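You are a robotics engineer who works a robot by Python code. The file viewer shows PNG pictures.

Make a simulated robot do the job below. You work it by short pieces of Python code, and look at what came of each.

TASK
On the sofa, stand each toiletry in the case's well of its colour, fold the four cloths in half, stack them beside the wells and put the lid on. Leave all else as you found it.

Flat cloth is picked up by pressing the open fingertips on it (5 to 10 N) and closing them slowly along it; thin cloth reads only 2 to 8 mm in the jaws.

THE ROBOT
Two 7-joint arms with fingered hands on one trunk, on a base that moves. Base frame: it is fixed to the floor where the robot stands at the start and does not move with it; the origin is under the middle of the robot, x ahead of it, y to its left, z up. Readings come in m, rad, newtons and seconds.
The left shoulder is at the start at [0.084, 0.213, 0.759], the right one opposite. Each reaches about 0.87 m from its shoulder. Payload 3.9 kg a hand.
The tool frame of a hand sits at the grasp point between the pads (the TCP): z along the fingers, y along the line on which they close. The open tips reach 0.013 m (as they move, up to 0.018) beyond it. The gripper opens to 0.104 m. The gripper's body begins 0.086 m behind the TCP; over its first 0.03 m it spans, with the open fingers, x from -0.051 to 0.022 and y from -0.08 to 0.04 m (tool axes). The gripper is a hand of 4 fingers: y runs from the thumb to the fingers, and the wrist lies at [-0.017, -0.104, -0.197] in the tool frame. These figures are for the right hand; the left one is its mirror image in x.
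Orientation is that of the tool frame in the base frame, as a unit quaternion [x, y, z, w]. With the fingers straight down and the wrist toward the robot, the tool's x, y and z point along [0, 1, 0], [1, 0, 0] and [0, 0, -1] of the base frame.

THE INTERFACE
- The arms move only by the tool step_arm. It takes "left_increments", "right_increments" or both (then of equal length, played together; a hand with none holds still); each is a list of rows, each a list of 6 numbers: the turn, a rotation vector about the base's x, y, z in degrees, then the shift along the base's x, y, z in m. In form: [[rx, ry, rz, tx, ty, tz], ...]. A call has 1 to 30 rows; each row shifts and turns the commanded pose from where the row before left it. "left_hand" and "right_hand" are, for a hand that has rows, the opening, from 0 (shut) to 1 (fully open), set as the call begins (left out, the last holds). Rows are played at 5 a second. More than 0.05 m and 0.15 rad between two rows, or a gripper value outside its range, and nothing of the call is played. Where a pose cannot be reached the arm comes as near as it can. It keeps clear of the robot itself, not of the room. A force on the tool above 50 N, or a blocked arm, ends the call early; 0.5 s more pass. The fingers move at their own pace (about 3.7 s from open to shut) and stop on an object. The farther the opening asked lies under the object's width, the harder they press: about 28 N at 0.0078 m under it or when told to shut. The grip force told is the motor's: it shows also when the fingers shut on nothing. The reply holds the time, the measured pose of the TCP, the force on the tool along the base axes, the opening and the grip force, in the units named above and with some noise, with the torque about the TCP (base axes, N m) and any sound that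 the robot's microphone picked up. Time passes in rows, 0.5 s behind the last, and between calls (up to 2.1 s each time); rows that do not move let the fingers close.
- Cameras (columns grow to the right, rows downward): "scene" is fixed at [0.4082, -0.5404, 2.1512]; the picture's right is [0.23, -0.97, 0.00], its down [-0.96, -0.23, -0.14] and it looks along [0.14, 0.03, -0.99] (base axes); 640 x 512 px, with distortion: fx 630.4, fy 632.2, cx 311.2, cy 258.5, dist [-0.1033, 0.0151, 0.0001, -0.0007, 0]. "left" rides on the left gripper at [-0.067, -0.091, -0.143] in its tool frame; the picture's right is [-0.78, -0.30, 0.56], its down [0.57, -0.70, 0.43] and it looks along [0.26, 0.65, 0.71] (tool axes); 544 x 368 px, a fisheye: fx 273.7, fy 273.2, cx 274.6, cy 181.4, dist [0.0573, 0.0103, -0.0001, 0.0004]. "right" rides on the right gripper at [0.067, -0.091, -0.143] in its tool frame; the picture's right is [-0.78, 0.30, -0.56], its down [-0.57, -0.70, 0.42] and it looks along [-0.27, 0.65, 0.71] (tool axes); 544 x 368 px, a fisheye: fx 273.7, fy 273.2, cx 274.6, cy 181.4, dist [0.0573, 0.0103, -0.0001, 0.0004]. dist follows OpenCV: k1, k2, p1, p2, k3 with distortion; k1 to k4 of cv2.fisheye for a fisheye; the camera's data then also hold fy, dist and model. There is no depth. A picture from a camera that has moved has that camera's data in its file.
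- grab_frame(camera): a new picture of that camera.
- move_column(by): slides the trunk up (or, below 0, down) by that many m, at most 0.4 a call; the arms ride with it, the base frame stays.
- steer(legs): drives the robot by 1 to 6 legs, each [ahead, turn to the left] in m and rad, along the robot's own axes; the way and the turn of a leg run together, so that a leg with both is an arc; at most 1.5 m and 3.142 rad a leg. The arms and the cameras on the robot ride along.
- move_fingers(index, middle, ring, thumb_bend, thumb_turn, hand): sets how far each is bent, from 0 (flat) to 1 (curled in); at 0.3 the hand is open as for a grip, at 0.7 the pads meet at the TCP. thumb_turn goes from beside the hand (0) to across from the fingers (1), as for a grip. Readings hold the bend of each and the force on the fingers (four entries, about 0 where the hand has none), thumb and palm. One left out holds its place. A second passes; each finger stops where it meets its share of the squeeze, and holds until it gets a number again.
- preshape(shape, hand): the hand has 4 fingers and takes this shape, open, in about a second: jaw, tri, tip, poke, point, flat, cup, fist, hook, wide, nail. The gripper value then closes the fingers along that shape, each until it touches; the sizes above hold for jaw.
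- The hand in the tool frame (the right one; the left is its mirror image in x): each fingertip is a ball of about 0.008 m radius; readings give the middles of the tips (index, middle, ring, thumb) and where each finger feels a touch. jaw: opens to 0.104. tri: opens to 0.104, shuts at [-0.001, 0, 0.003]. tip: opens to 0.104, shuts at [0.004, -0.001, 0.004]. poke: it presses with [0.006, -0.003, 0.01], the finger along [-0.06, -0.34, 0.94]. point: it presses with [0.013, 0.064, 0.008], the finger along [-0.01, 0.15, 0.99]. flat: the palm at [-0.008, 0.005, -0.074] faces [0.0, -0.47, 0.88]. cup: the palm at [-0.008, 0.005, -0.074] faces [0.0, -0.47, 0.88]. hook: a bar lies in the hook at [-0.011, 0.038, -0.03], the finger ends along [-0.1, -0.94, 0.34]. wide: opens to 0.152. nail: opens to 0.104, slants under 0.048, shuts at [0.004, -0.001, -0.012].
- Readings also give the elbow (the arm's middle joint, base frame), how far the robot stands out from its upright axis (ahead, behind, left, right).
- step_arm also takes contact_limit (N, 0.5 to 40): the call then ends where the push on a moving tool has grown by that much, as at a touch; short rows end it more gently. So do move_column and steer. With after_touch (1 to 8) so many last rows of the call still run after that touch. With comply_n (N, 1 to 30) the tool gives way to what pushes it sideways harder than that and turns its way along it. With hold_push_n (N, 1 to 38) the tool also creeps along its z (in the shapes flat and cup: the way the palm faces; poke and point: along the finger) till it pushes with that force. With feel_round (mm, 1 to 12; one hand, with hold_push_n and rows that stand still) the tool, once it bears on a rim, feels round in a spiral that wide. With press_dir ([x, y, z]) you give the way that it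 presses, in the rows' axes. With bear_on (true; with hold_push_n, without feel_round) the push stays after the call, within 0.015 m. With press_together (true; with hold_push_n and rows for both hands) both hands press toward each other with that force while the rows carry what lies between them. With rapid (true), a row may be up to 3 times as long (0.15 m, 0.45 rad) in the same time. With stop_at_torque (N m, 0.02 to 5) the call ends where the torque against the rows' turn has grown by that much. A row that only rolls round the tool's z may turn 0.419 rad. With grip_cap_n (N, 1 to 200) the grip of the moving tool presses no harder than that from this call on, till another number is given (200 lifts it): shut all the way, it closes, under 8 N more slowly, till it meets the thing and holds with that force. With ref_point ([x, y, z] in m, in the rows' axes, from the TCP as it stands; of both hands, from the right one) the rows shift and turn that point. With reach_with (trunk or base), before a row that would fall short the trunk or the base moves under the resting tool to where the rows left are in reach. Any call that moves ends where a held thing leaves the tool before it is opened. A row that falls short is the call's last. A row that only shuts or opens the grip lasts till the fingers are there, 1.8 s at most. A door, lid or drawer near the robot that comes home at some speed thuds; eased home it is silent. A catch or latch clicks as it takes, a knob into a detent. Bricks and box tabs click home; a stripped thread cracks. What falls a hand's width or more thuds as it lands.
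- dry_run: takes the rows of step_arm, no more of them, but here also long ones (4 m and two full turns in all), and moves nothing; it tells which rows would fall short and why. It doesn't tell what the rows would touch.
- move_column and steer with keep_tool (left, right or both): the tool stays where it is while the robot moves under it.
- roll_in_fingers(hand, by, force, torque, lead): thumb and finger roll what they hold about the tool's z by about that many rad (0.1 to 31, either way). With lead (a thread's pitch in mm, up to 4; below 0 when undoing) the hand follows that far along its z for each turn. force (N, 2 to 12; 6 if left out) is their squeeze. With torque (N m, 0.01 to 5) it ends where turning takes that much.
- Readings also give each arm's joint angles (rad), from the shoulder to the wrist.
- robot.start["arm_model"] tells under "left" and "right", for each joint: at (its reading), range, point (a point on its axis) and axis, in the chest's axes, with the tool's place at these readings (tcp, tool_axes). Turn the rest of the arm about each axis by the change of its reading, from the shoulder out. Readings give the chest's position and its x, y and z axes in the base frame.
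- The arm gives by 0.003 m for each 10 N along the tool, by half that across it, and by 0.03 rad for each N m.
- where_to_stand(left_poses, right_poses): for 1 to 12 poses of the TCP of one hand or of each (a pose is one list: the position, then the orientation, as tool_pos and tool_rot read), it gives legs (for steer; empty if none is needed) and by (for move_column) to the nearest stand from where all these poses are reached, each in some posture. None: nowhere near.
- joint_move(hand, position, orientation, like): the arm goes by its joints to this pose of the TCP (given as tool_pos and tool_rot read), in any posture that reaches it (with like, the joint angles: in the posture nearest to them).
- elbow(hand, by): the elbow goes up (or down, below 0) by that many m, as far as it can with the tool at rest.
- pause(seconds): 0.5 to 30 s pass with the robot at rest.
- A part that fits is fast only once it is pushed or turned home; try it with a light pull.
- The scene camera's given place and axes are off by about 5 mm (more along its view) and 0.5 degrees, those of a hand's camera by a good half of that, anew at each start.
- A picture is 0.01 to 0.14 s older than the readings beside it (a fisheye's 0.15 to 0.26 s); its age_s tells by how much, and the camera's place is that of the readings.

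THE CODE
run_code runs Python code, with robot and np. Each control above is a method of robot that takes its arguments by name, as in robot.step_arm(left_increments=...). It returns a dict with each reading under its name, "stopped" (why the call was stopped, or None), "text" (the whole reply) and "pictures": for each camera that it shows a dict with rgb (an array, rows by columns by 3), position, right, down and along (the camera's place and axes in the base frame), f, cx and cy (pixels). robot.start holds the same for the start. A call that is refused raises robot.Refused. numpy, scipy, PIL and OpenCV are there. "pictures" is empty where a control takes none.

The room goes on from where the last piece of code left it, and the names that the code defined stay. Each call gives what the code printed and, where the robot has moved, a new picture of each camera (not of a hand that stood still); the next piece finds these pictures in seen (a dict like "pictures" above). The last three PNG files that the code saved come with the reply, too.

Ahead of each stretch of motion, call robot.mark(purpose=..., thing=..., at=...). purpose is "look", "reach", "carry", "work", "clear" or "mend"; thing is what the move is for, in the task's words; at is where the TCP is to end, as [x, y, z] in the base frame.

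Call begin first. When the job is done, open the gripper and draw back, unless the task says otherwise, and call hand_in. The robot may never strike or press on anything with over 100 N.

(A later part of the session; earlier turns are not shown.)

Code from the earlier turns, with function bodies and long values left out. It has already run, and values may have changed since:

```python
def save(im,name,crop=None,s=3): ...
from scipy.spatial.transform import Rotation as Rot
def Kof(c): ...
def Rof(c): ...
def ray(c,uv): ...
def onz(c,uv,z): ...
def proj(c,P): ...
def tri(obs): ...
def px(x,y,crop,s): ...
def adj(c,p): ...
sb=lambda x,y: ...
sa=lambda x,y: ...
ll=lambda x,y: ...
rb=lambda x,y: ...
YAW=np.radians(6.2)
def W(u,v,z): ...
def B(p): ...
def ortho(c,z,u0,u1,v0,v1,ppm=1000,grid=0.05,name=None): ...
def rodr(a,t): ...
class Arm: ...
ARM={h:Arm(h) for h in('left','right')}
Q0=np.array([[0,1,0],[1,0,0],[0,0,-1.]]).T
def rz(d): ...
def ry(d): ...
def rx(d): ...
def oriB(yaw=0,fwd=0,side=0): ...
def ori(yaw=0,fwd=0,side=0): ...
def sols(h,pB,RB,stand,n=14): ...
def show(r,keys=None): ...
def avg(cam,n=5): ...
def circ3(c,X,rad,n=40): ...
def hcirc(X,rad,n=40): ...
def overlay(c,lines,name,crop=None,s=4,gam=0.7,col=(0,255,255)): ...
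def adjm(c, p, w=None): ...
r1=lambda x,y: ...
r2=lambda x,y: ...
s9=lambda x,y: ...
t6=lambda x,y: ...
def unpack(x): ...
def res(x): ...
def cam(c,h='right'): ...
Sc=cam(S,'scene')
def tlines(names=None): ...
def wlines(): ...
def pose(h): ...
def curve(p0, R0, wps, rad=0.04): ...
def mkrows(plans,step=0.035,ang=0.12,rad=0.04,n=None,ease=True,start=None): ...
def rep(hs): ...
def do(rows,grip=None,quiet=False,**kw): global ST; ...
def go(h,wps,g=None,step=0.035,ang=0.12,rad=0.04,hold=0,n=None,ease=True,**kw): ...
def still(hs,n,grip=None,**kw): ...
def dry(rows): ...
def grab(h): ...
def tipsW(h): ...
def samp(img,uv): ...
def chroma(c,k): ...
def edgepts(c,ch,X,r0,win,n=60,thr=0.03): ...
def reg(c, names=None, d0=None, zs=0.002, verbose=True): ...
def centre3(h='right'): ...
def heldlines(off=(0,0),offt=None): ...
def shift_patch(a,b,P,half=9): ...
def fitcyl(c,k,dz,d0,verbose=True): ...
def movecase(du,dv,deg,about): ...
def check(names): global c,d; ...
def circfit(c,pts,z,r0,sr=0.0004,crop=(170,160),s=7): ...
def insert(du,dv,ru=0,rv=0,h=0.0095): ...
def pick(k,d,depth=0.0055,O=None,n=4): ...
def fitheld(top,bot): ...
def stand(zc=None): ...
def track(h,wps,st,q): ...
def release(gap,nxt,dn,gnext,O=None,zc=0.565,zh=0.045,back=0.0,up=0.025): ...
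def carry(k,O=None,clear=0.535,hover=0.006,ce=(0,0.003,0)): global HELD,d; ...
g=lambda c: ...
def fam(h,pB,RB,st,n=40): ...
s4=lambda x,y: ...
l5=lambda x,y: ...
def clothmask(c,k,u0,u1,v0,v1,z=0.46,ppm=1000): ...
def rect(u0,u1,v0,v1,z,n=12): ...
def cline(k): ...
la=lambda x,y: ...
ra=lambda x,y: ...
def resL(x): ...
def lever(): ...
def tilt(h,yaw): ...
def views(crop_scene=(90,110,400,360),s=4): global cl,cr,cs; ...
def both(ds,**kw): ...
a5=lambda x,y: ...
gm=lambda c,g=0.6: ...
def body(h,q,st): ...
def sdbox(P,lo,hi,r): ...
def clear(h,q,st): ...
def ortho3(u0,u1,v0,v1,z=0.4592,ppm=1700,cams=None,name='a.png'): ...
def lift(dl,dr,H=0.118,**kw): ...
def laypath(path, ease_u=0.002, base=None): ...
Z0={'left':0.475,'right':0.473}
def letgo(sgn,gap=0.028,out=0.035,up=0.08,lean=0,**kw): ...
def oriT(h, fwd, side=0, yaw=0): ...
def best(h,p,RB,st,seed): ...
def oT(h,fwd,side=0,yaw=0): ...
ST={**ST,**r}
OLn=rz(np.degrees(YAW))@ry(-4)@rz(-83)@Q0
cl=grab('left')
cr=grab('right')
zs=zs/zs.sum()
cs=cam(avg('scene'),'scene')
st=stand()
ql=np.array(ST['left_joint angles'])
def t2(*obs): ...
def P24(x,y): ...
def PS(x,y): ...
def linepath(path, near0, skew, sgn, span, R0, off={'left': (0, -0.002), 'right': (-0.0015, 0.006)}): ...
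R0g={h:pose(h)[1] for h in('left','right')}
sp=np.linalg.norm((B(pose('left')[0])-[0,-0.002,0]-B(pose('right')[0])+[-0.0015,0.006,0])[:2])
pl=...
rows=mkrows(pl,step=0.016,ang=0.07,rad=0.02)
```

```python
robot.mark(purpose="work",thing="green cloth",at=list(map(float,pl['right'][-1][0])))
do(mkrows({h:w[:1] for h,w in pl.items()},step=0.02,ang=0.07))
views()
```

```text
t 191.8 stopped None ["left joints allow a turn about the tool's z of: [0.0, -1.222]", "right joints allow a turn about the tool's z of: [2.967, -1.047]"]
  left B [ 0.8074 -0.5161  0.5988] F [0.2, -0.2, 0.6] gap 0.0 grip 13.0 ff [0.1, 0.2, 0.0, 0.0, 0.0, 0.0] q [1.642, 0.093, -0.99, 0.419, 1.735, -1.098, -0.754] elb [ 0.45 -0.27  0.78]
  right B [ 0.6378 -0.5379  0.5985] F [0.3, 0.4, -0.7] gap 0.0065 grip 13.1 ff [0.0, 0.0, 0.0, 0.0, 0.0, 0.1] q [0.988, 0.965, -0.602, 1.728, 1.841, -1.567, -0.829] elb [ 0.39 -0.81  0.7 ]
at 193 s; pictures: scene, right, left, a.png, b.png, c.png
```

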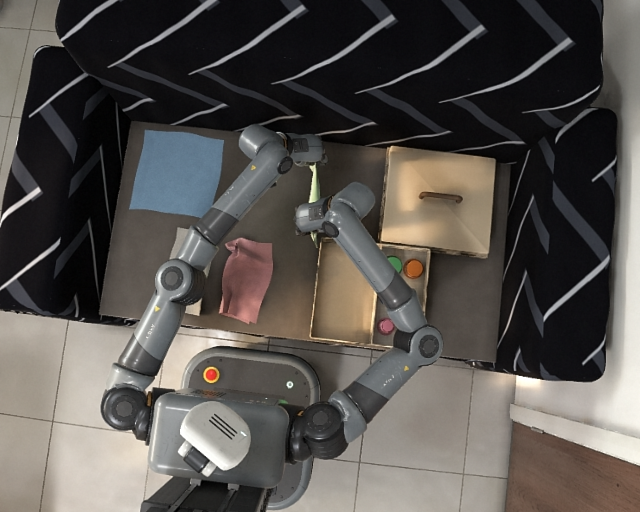

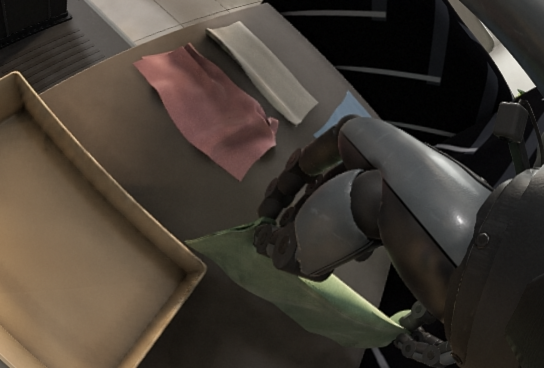

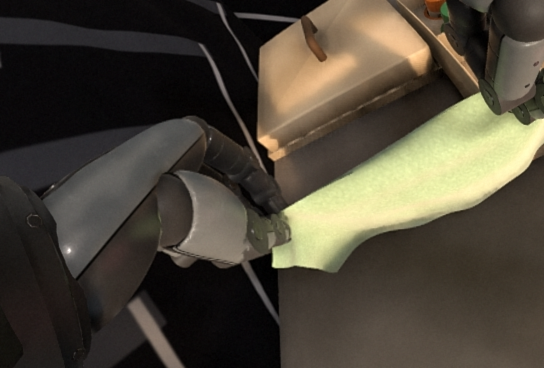

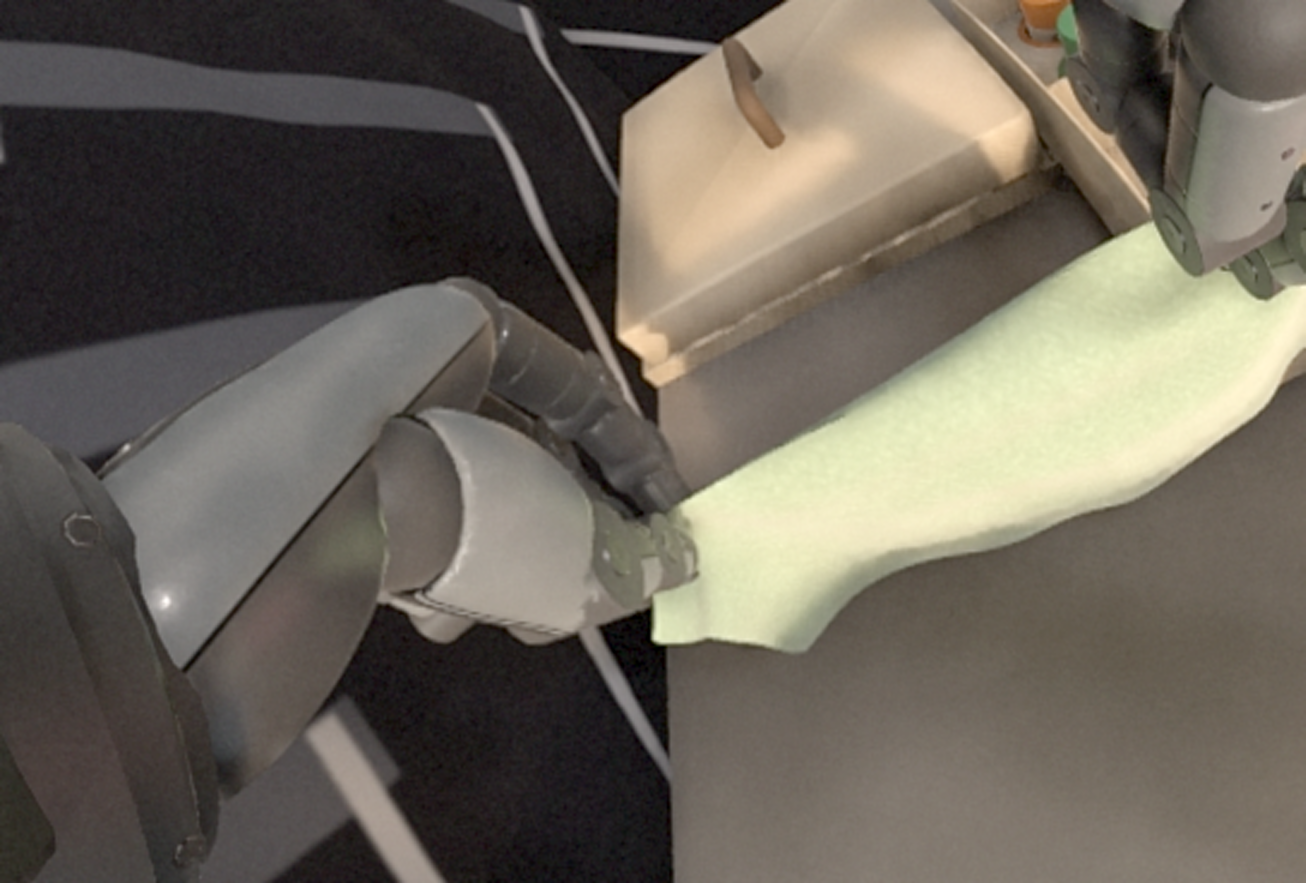

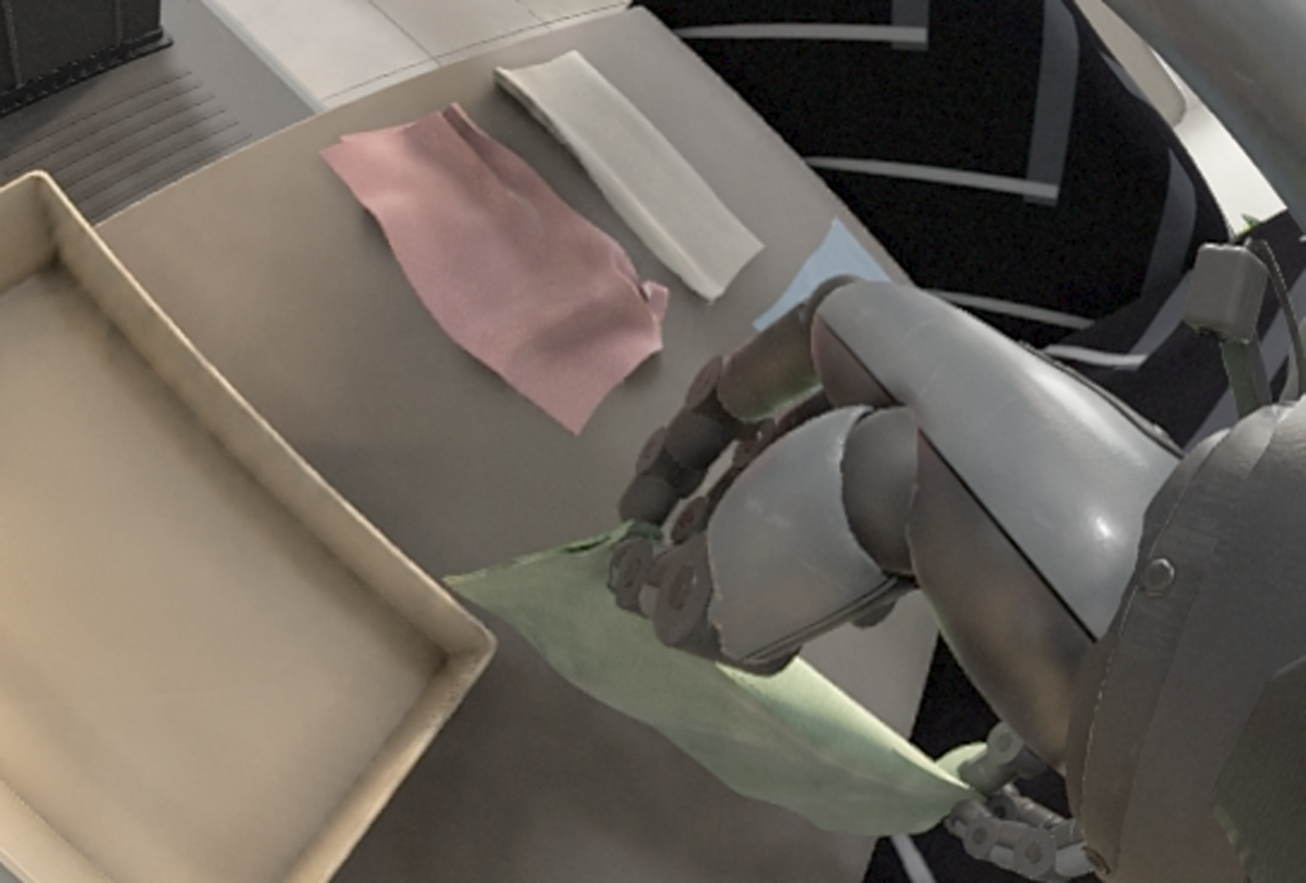

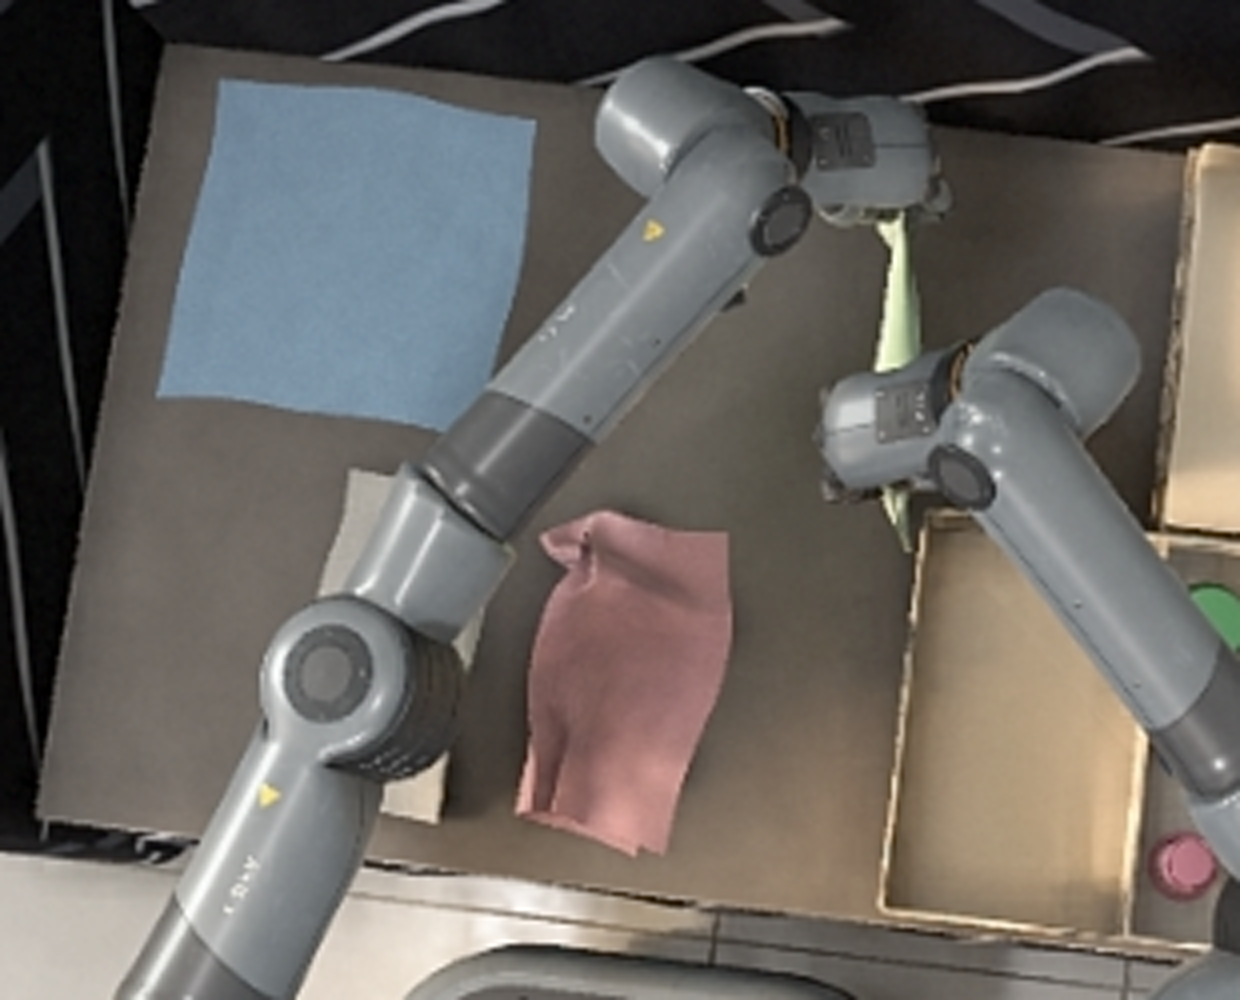

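```python
pl=linepath([(0.005,0.10,4),(0.015,0.082,7),(0.062,0.04,15),(0.105,0.012,18)],(0.639,-0.540),10,1,sp-0.0015,R0g)
rows=mkrows(pl,step=0.014,ang=0.07,rad=0.02)
do(rows)
views()
```

```text
t 195.7 stopped None ["left joints allow a turn about the tool's z of: [0.349, -1.222]", "right joints allow a turn about the tool's z of: [2.094, -1.222]"]
  left B [ 0.7912 -0.4087  0.488 ] F [0.2, -0.5, 0.8] gap 0.0 grip 13.1 ff [0.0, 0.1, 0.1, 0.1, 0.1, 0.0] q [1.084, 0.515, -0.827, 1.103, 1.728, -0.895, -0.843] elb [ 0.43 -0.11  0.66]
  right B [ 0.6202 -0.4308  0.4847] F [0.1, 0.2, 0.0] gap 0.0065 grip 13.2 ff [0.1, 0.0, 0.0, 0.0, 0.1, 0.0] q [1.045, 0.679, -0.946, 1.728, 1.443, -1.468, -0.604] elb [ 0.42 -0.74  0.67]
at 196 s; pictures: scene, right, left, a.png, b.png, c.png
```

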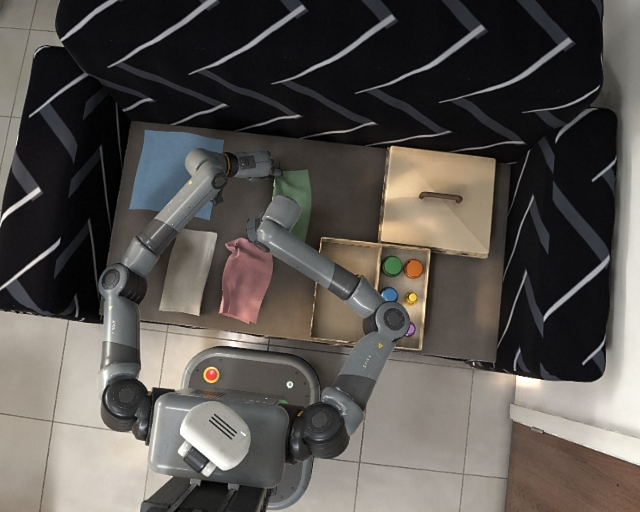

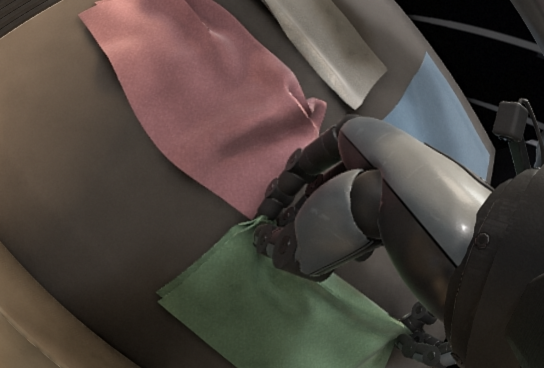

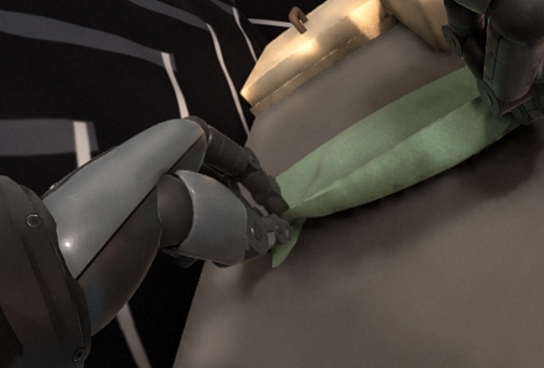

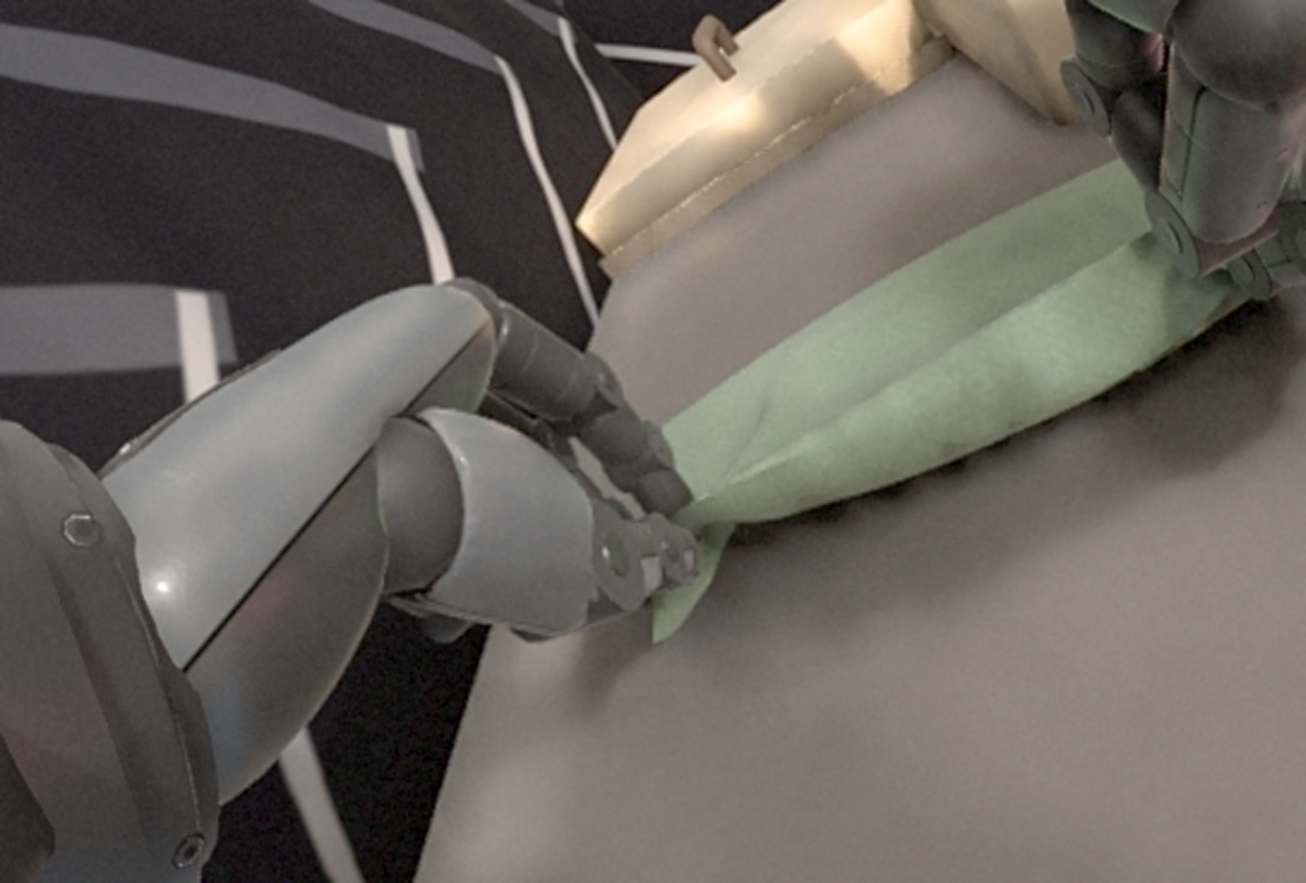

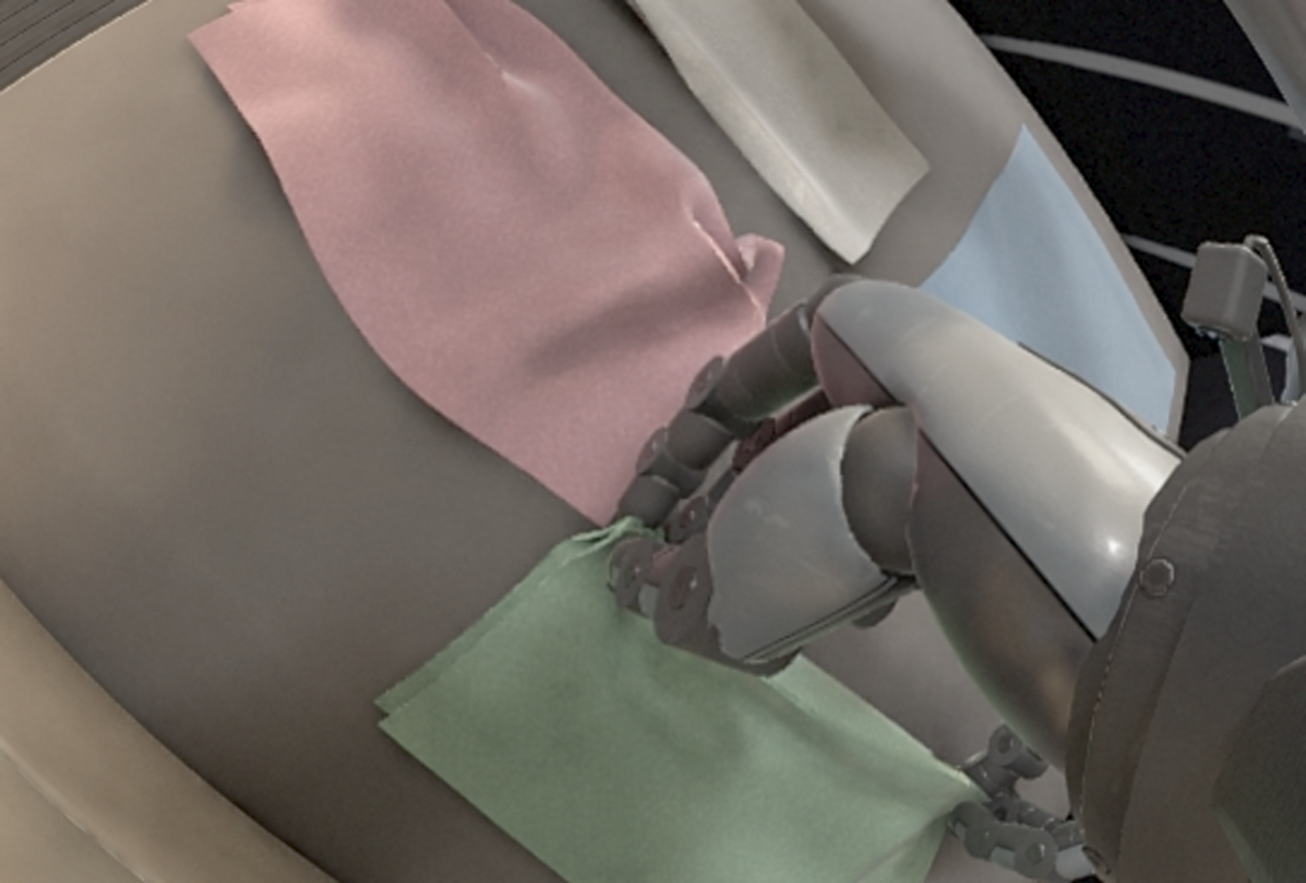

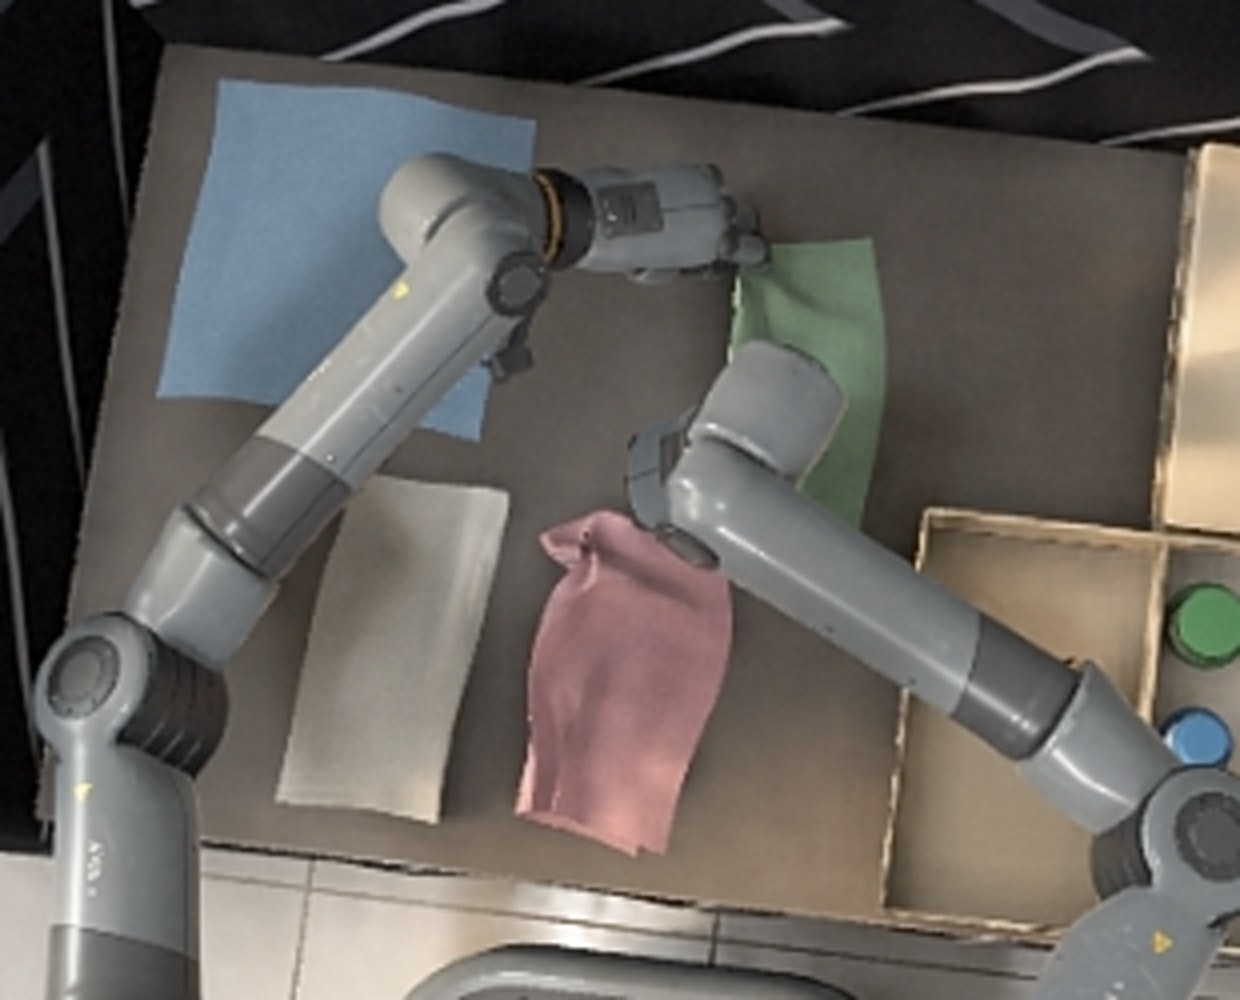

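```python
print(clear('left',np.array(ST['left_joint angles']),stand()))
robot.mark(purpose="clear",thing="green cloth",at=list(map(float,W(0.62,-0.385,0.565))))
letgo(1,out=0.035,up=0.08,lean=16)
print(clear('left',np.array(ST['left_joint angles']),stand()))
views()
```

```text
(0.075, 'upper')
t 199.9 stopped None ["left joints allow a turn about the tool's z of: [0.524, -1.222]", "right joints allow a turn about the tool's z of: [2.618, -1.222]"]
  left B [ 0.7915 -0.3595  0.5713] F [0.1, -0.2, 0.5] gap 0.0284 grip 0.0 ff [0.0, 0.0, 0.0, 0.1, 0.1, 0.0] q [1.257, 0.642, -0.897, 1.218, 1.595, -1.121, -0.625] elb [ 0.44 -0.09  0.72]
  right B [ 0.6195 -0.3818  0.5675] F [0.3, 0.4, -0.7] gap 0.0297 grip 0.1 ff [0.0, 0.0, 0.0, 0.0, 0.0, 0.1] q [1.051, 0.66, -0.752, 1.759, 1.585, -1.415, -0.595] elb [ 0.43 -0.73  0.67]
(0.057, 'upper')
at 200 s; pictures: scene, right, left, a.png, b.png, c.png
```

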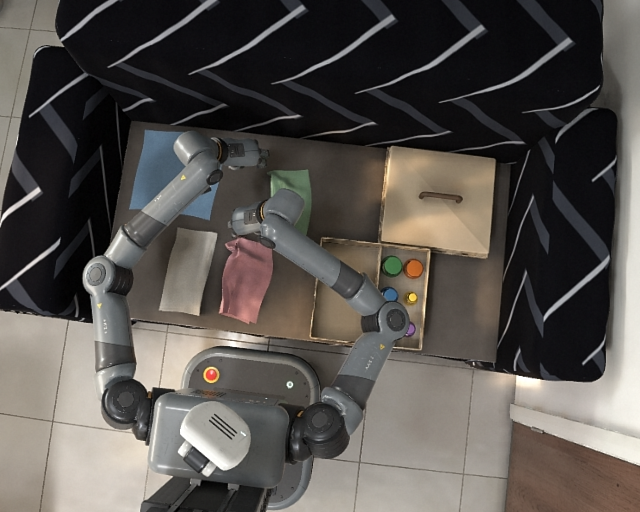

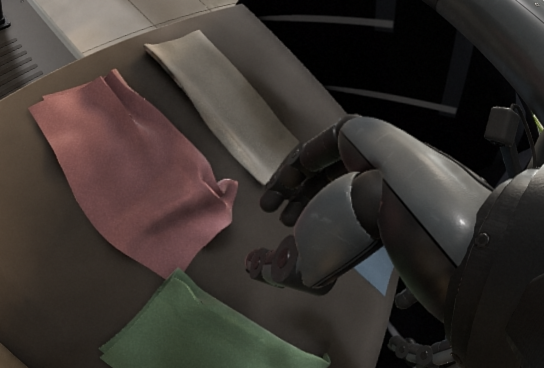

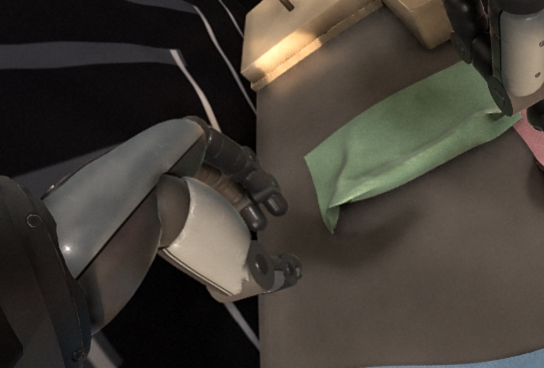

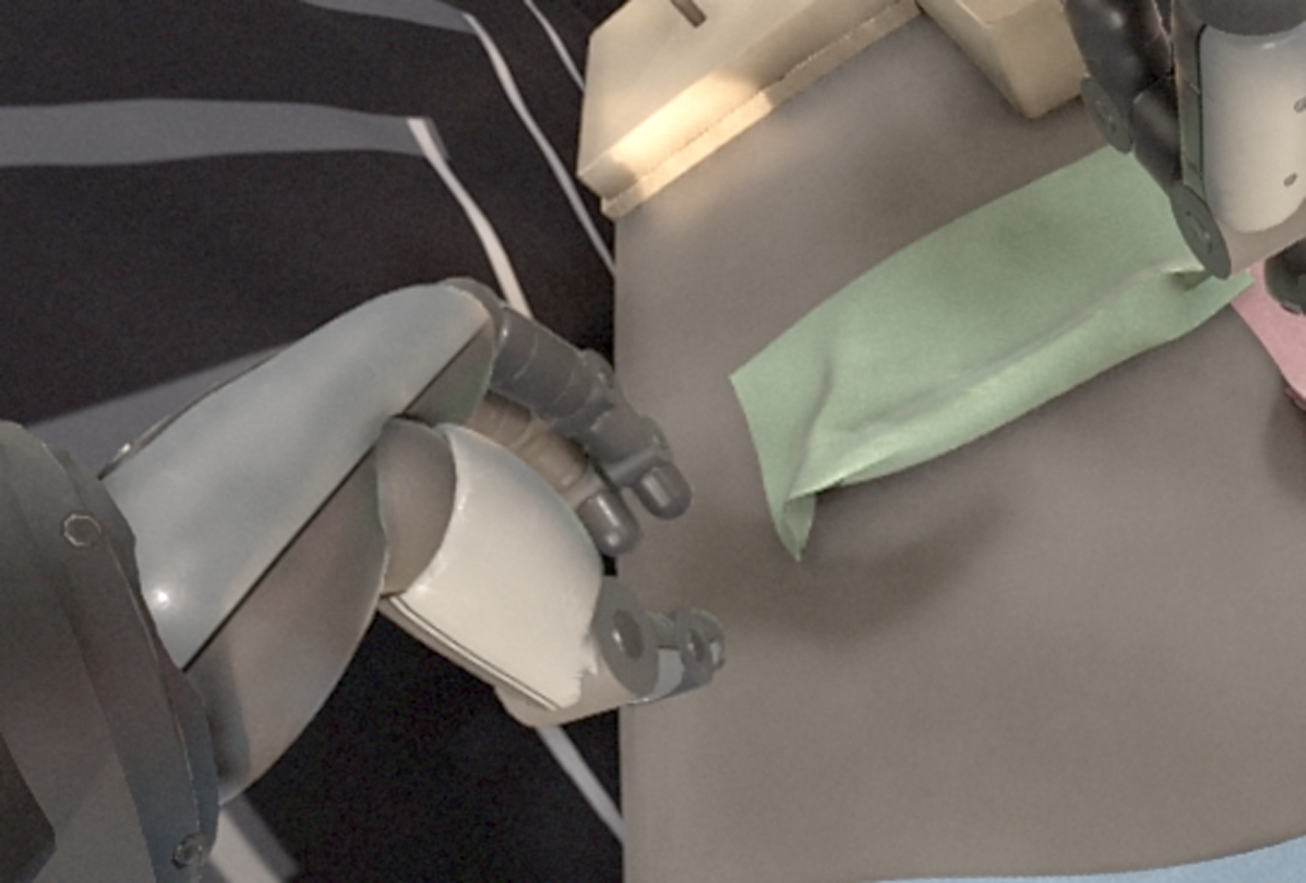

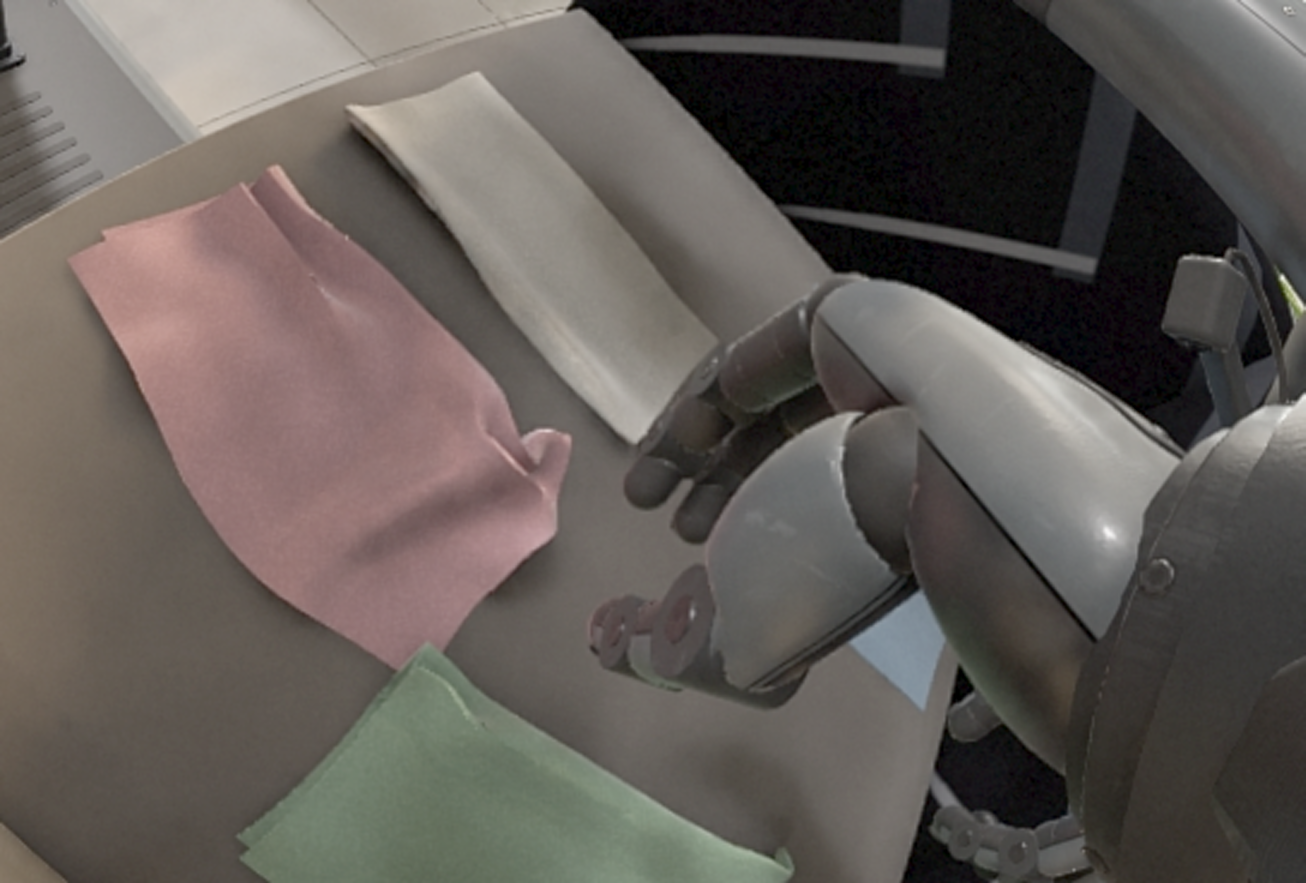

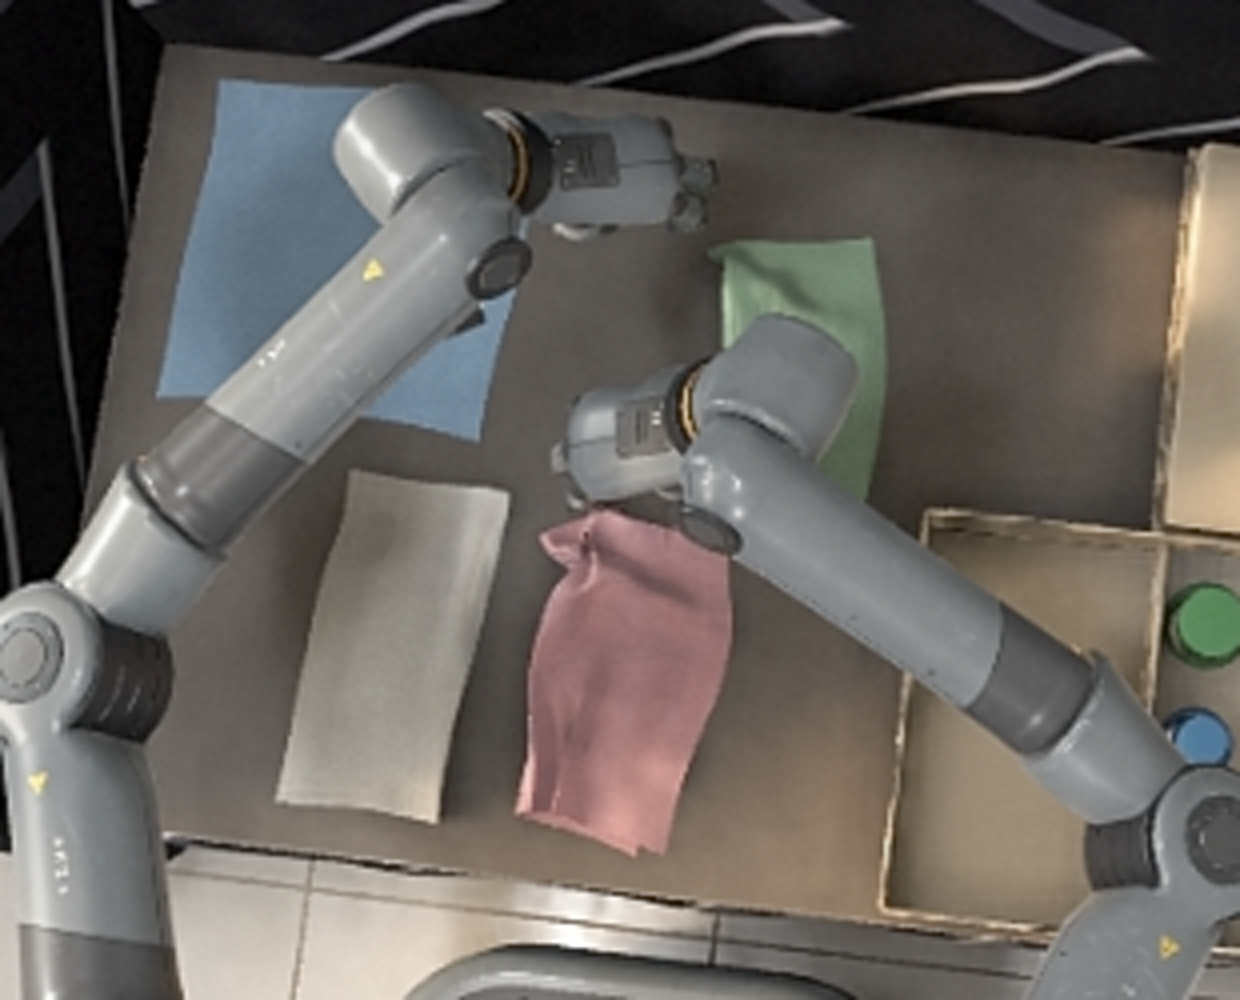

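```python
cs=cam(avg('scene'),'scene')
ortho3(0.58,0.92,-0.32,0.02,z=0.4592,ppm=2200,cams=(Sc,cs))
def armgap(ql,qr,st):
    best_=(9,None)
    for n1,P1,r1 in body('left',ql,st):
        for n2,P2,r2 in body('right',qr,st):
            D=np.linalg.norm(P1[:,None]-P2[None],axis=2)-np.reshape(r1,(-1,1))-np.reshape(r2,(1,-1))
            if D.min()<best_[0]: best_=(round(float(D.min()),3),(n1,n2))
    return best_
ql=np.array(ST['left_joint angles']);qr=np.array(ST['right_joint angles']);st=stand()
print('now',armgap(ql,qr,st))
for f in(0,3,5,8):
    q,e,el=best('right',(0.683,-0.135,0.472),oriT('right',f),st,qr);print(f,np.round(e,4),q.round(2),el.round(2))
q_r=best('right',(0.683,-0.135,0.472),oriT('right',5),st,qr)[0]
q_r2=best('right',(0.635,-0.22,0.53),oriT('right',0),st,q_r)[0]
for p in[(0.80,-0.224,0.60),(0.81,-0.224,0.56),(0.81,-0.26,0.6),(0.81,-0.3,0.6),(0.81,-0.224,0.477)]:
    q,e,el=best('left',p,ry(-4)@rz(-83)@Q0,st,ql);print(p,np.round(e,4),q.round(2),el.round(2),clear('left',q,st),armgap(q,q_r,st),armgap(q,q_r2,st))
```

```text
now (0.073, ('cam', 'hand'))
0 0.0097 [ 1.52 -0.26 -0.94  0.36  1.59 -1.03 -0.84] [ 0.41 -0.45  0.73]
3 0.0002 [ 1.46 -0.22 -0.93  0.48  1.45 -1.   -0.73] [ 0.41 -0.46  0.71]
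5 0.0001 [ 1.38 -0.14 -0.99  0.69  1.35 -0.97 -0.57] [ 0.42 -0.49  0.7 ]
8 0.0001 [ 1.32 -0.08 -1.04  0.86  1.22 -0.92 -0.41] [ 0.43 -0.51  0.68]
(0.8, -0.224, 0.6) 0.0001 [ 1.34  0.71 -0.81  0.88  1.79 -1.44 -1.09] [ 0.44 -0.08  0.75] (0.049, 'upper') (0.054, ('fore', 'wrist')) (0.096, ('hand', 'hand'))
(0.81, -0.224, 0.56) 0.0002 [ 1.33  0.64 -0.82  0.75  1.78 -1.41 -1.18] [ 0.45 -0.1   0.74] (0.064, 'hand') (0.029, ('fore', 'wrist')) (0.092, ('fore', 'hand'))
(0.81, -0.26, 0.6) 0.0001 [ 1.39  0.62 -0.83  0.78  1.77 -1.42 -1.08] [ 0.45 -0.11  0.76] (0.064, 'hand') (0.038, ('fore', 'wrist')) (0.079, ('fore', 'wrist'))
(0.81, -0.3, 0.6) 0.0001 [ 1.41  0.56 -0.85  0.8   1.76 -1.38 -1.02] [ 0.46 -0.12  0.76] (0.064, 'hand') (0.027, ('fore', 'wrist')) (0.053, ('fore', 'wrist'))
(0.81, -0.224, 0.477) 0.0002 [ 1.26  0.54 -0.84  0.62  1.76 -1.32 -1.31] [ 0.45 -0.11  0.71] (0.065, 'hand') (-0.012, ('fore', 'wrist')) (0.048, ('fore', 'hand'))
at 200 s; pictures: a.png
```

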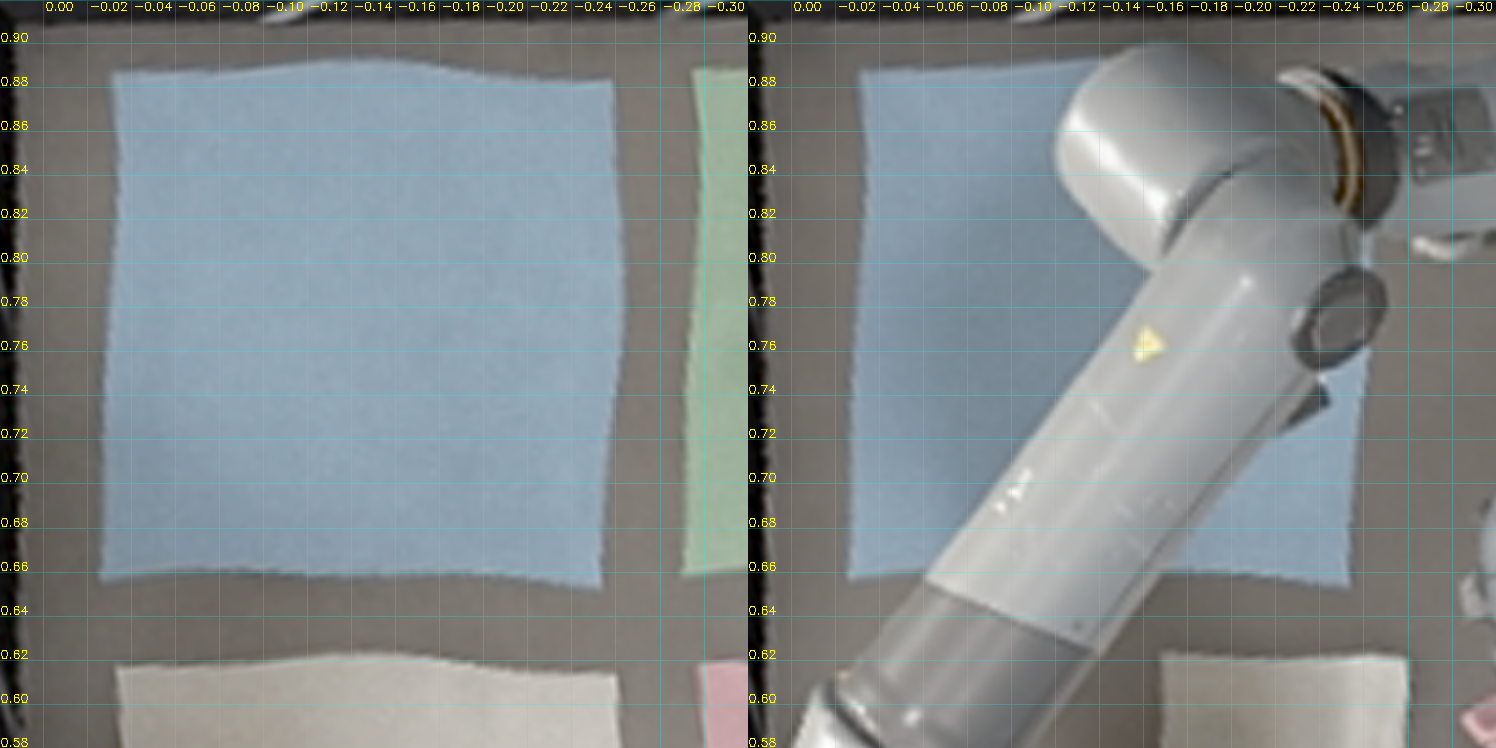

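```python
ORn=rz(6.2)@ry(-4)@rz(83)@Q0
RB=lambda R: rz(-np.degrees(YAW))@R
def simrows(rows,zc=None,verbose=True):
    st=stand(zc);P={h:list(pose(h)) for h in('left','right')};q={h:np.array(ST[h+'_joint angles']) for h in P};n=len(next(iter(rows.values())));out=[]
    for i in range(n):
        es={}
        for h in rows:
            r=np.array(rows[h][i]);P[h][0]=P[h][0]+r[3:];P[h][1]=Rot.from_rotvec(np.radians(r[:3])).as_matrix()@P[h][1]
            q[h],e,el=best(h,B(P[h][0]),RB(P[h][1]),st,q[h]);es[h]=round(float(np.ravel(e)[0]),4)
        out.append((i,es,clear('left',q['left'],st),clear('right',q['right'],st),armgap(q['left'],q['right'],st)))
    if verbose:
        print('max err',max(max(o[1].values()) for o in out),'left clr',min(o[2] for o in out),'right clr',min(o[3] for o in out),'gap',min((o[4],o[0]) for o in out),'q end',q['left'].round(2),q['right'].round(2))
    return out
pl={'left':[(W(0.803,-0.27,0.605),OLn),(W(0.805,-0.224,0.61),OLn)],'right':[(W(0.66,-0.19,0.545),ORn),(W(0.6805,-0.135,0.515),ORn)]}
rows=mkrows(pl,step=0.03);print(len(rows['left']));o=simrows(rows);dry(rows)
```

```text
10
max err 0.0003 left clr (0.055, 'upper') right clr (0.13, 'hand') gap ((0.032, ('fore', 'wrist')), 9) q end [ 1.37  0.68 -0.8   0.81  1.78 -1.47 -1.11] [ 1.41 -0.08 -0.97  0.82  1.33 -1.03 -0.43]
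every row is in reach
left fingertips at the last pose, as now bent (base frame): [[0.821, -0.159, 0.605], [0.841, -0.155, 0.607], [0.849, -0.123, 0.665], [0.82, -0.114, 0.606]]
right fingertips at the last pose, as now bent (base frame): [[0.683, -0.038, 0.511], [0.703, -0.039, 0.512], [0.717, -0.068, 0.571], [0.691, -0.084, 0.512]]
at 200 s; pictures: scene
```

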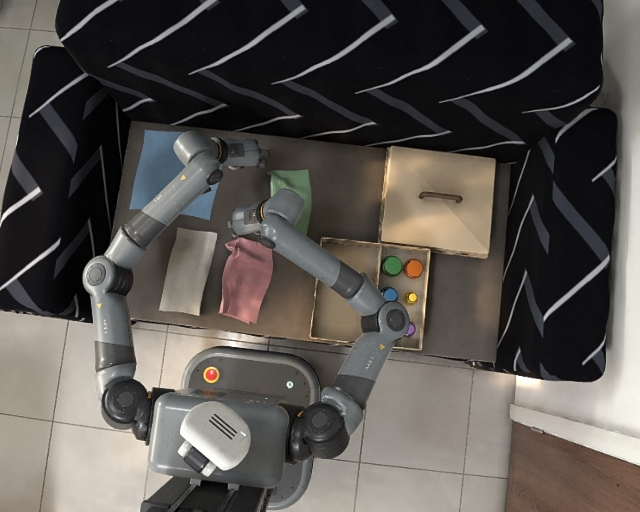

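```python
pl={'left':[(W(0.803,-0.27,0.615),OLn),(W(0.805,-0.224,0.625),OLn)],'right':[(W(0.66,-0.19,0.535),ORn),(W(0.6805,-0.135,0.505),ORn)]}
rows=mkrows(pl,step=0.03);simrows(rows)
robot.mark(purpose="reach",thing="blue cloth",at=list(map(float,W(0.6805,-0.135,0.473))))
do(rows,{'left':0.47,'right':0.47})
views()
ortho3(0.60,0.92,-0.32,0.02,z=0.4592,ppm=1700,cams=(Sc,cl,cr),name='c.png')
print(B(tipsW('right')).round(4))
```

```text
max err 0.0003 left clr (0.056, 'upper') right clr (0.13, 'hand') gap ((0.045, ('fore', 'wrist')), 9) q end [ 1.4   0.68 -0.79  0.8   1.78 -1.49 -1.1 ] [ 1.4  -0.09 -0.98  0.81  1.32 -1.01 -0.45]
t 202.3 stopped None ["left joints allow a turn about the tool's z of: [0.0, -1.047]", "right joints allow a turn about the tool's z of: [1.396, -0.175]"]
  left B [ 0.8053 -0.2241  0.625 ] F [0.3, -0.1, 0.6] gap 0.0478 grip 0.0 ff [0.0, 0.0, 0.1, 0.0, 0.0, 0.1] q [1.4, 0.679, -0.784, 0.787, 1.78, -1.494, -1.105] elb [ 0.45 -0.09  0.77]
  right B [ 0.6807 -0.1344  0.5054] F [0.5, -0.1, -0.4] gap 0.0486 grip 0.0 ff [0.1, 0.0, 0.0, 0.0, 0.0, 0.0] q [1.422, -0.077, -1.016, 0.799, 1.374, -0.997, -0.445] elb [ 0.43 -0.5   0.71]
[[ 0.6754 -0.102   0.5009]
 [ 0.6958 -0.103   0.5022]
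 [ 0.7058 -0.1445  0.5614]
 [ 0.677  -0.1669  0.5023]]
at 202 s; pictures: scene, right, left, a.png, b.png, c.png
```

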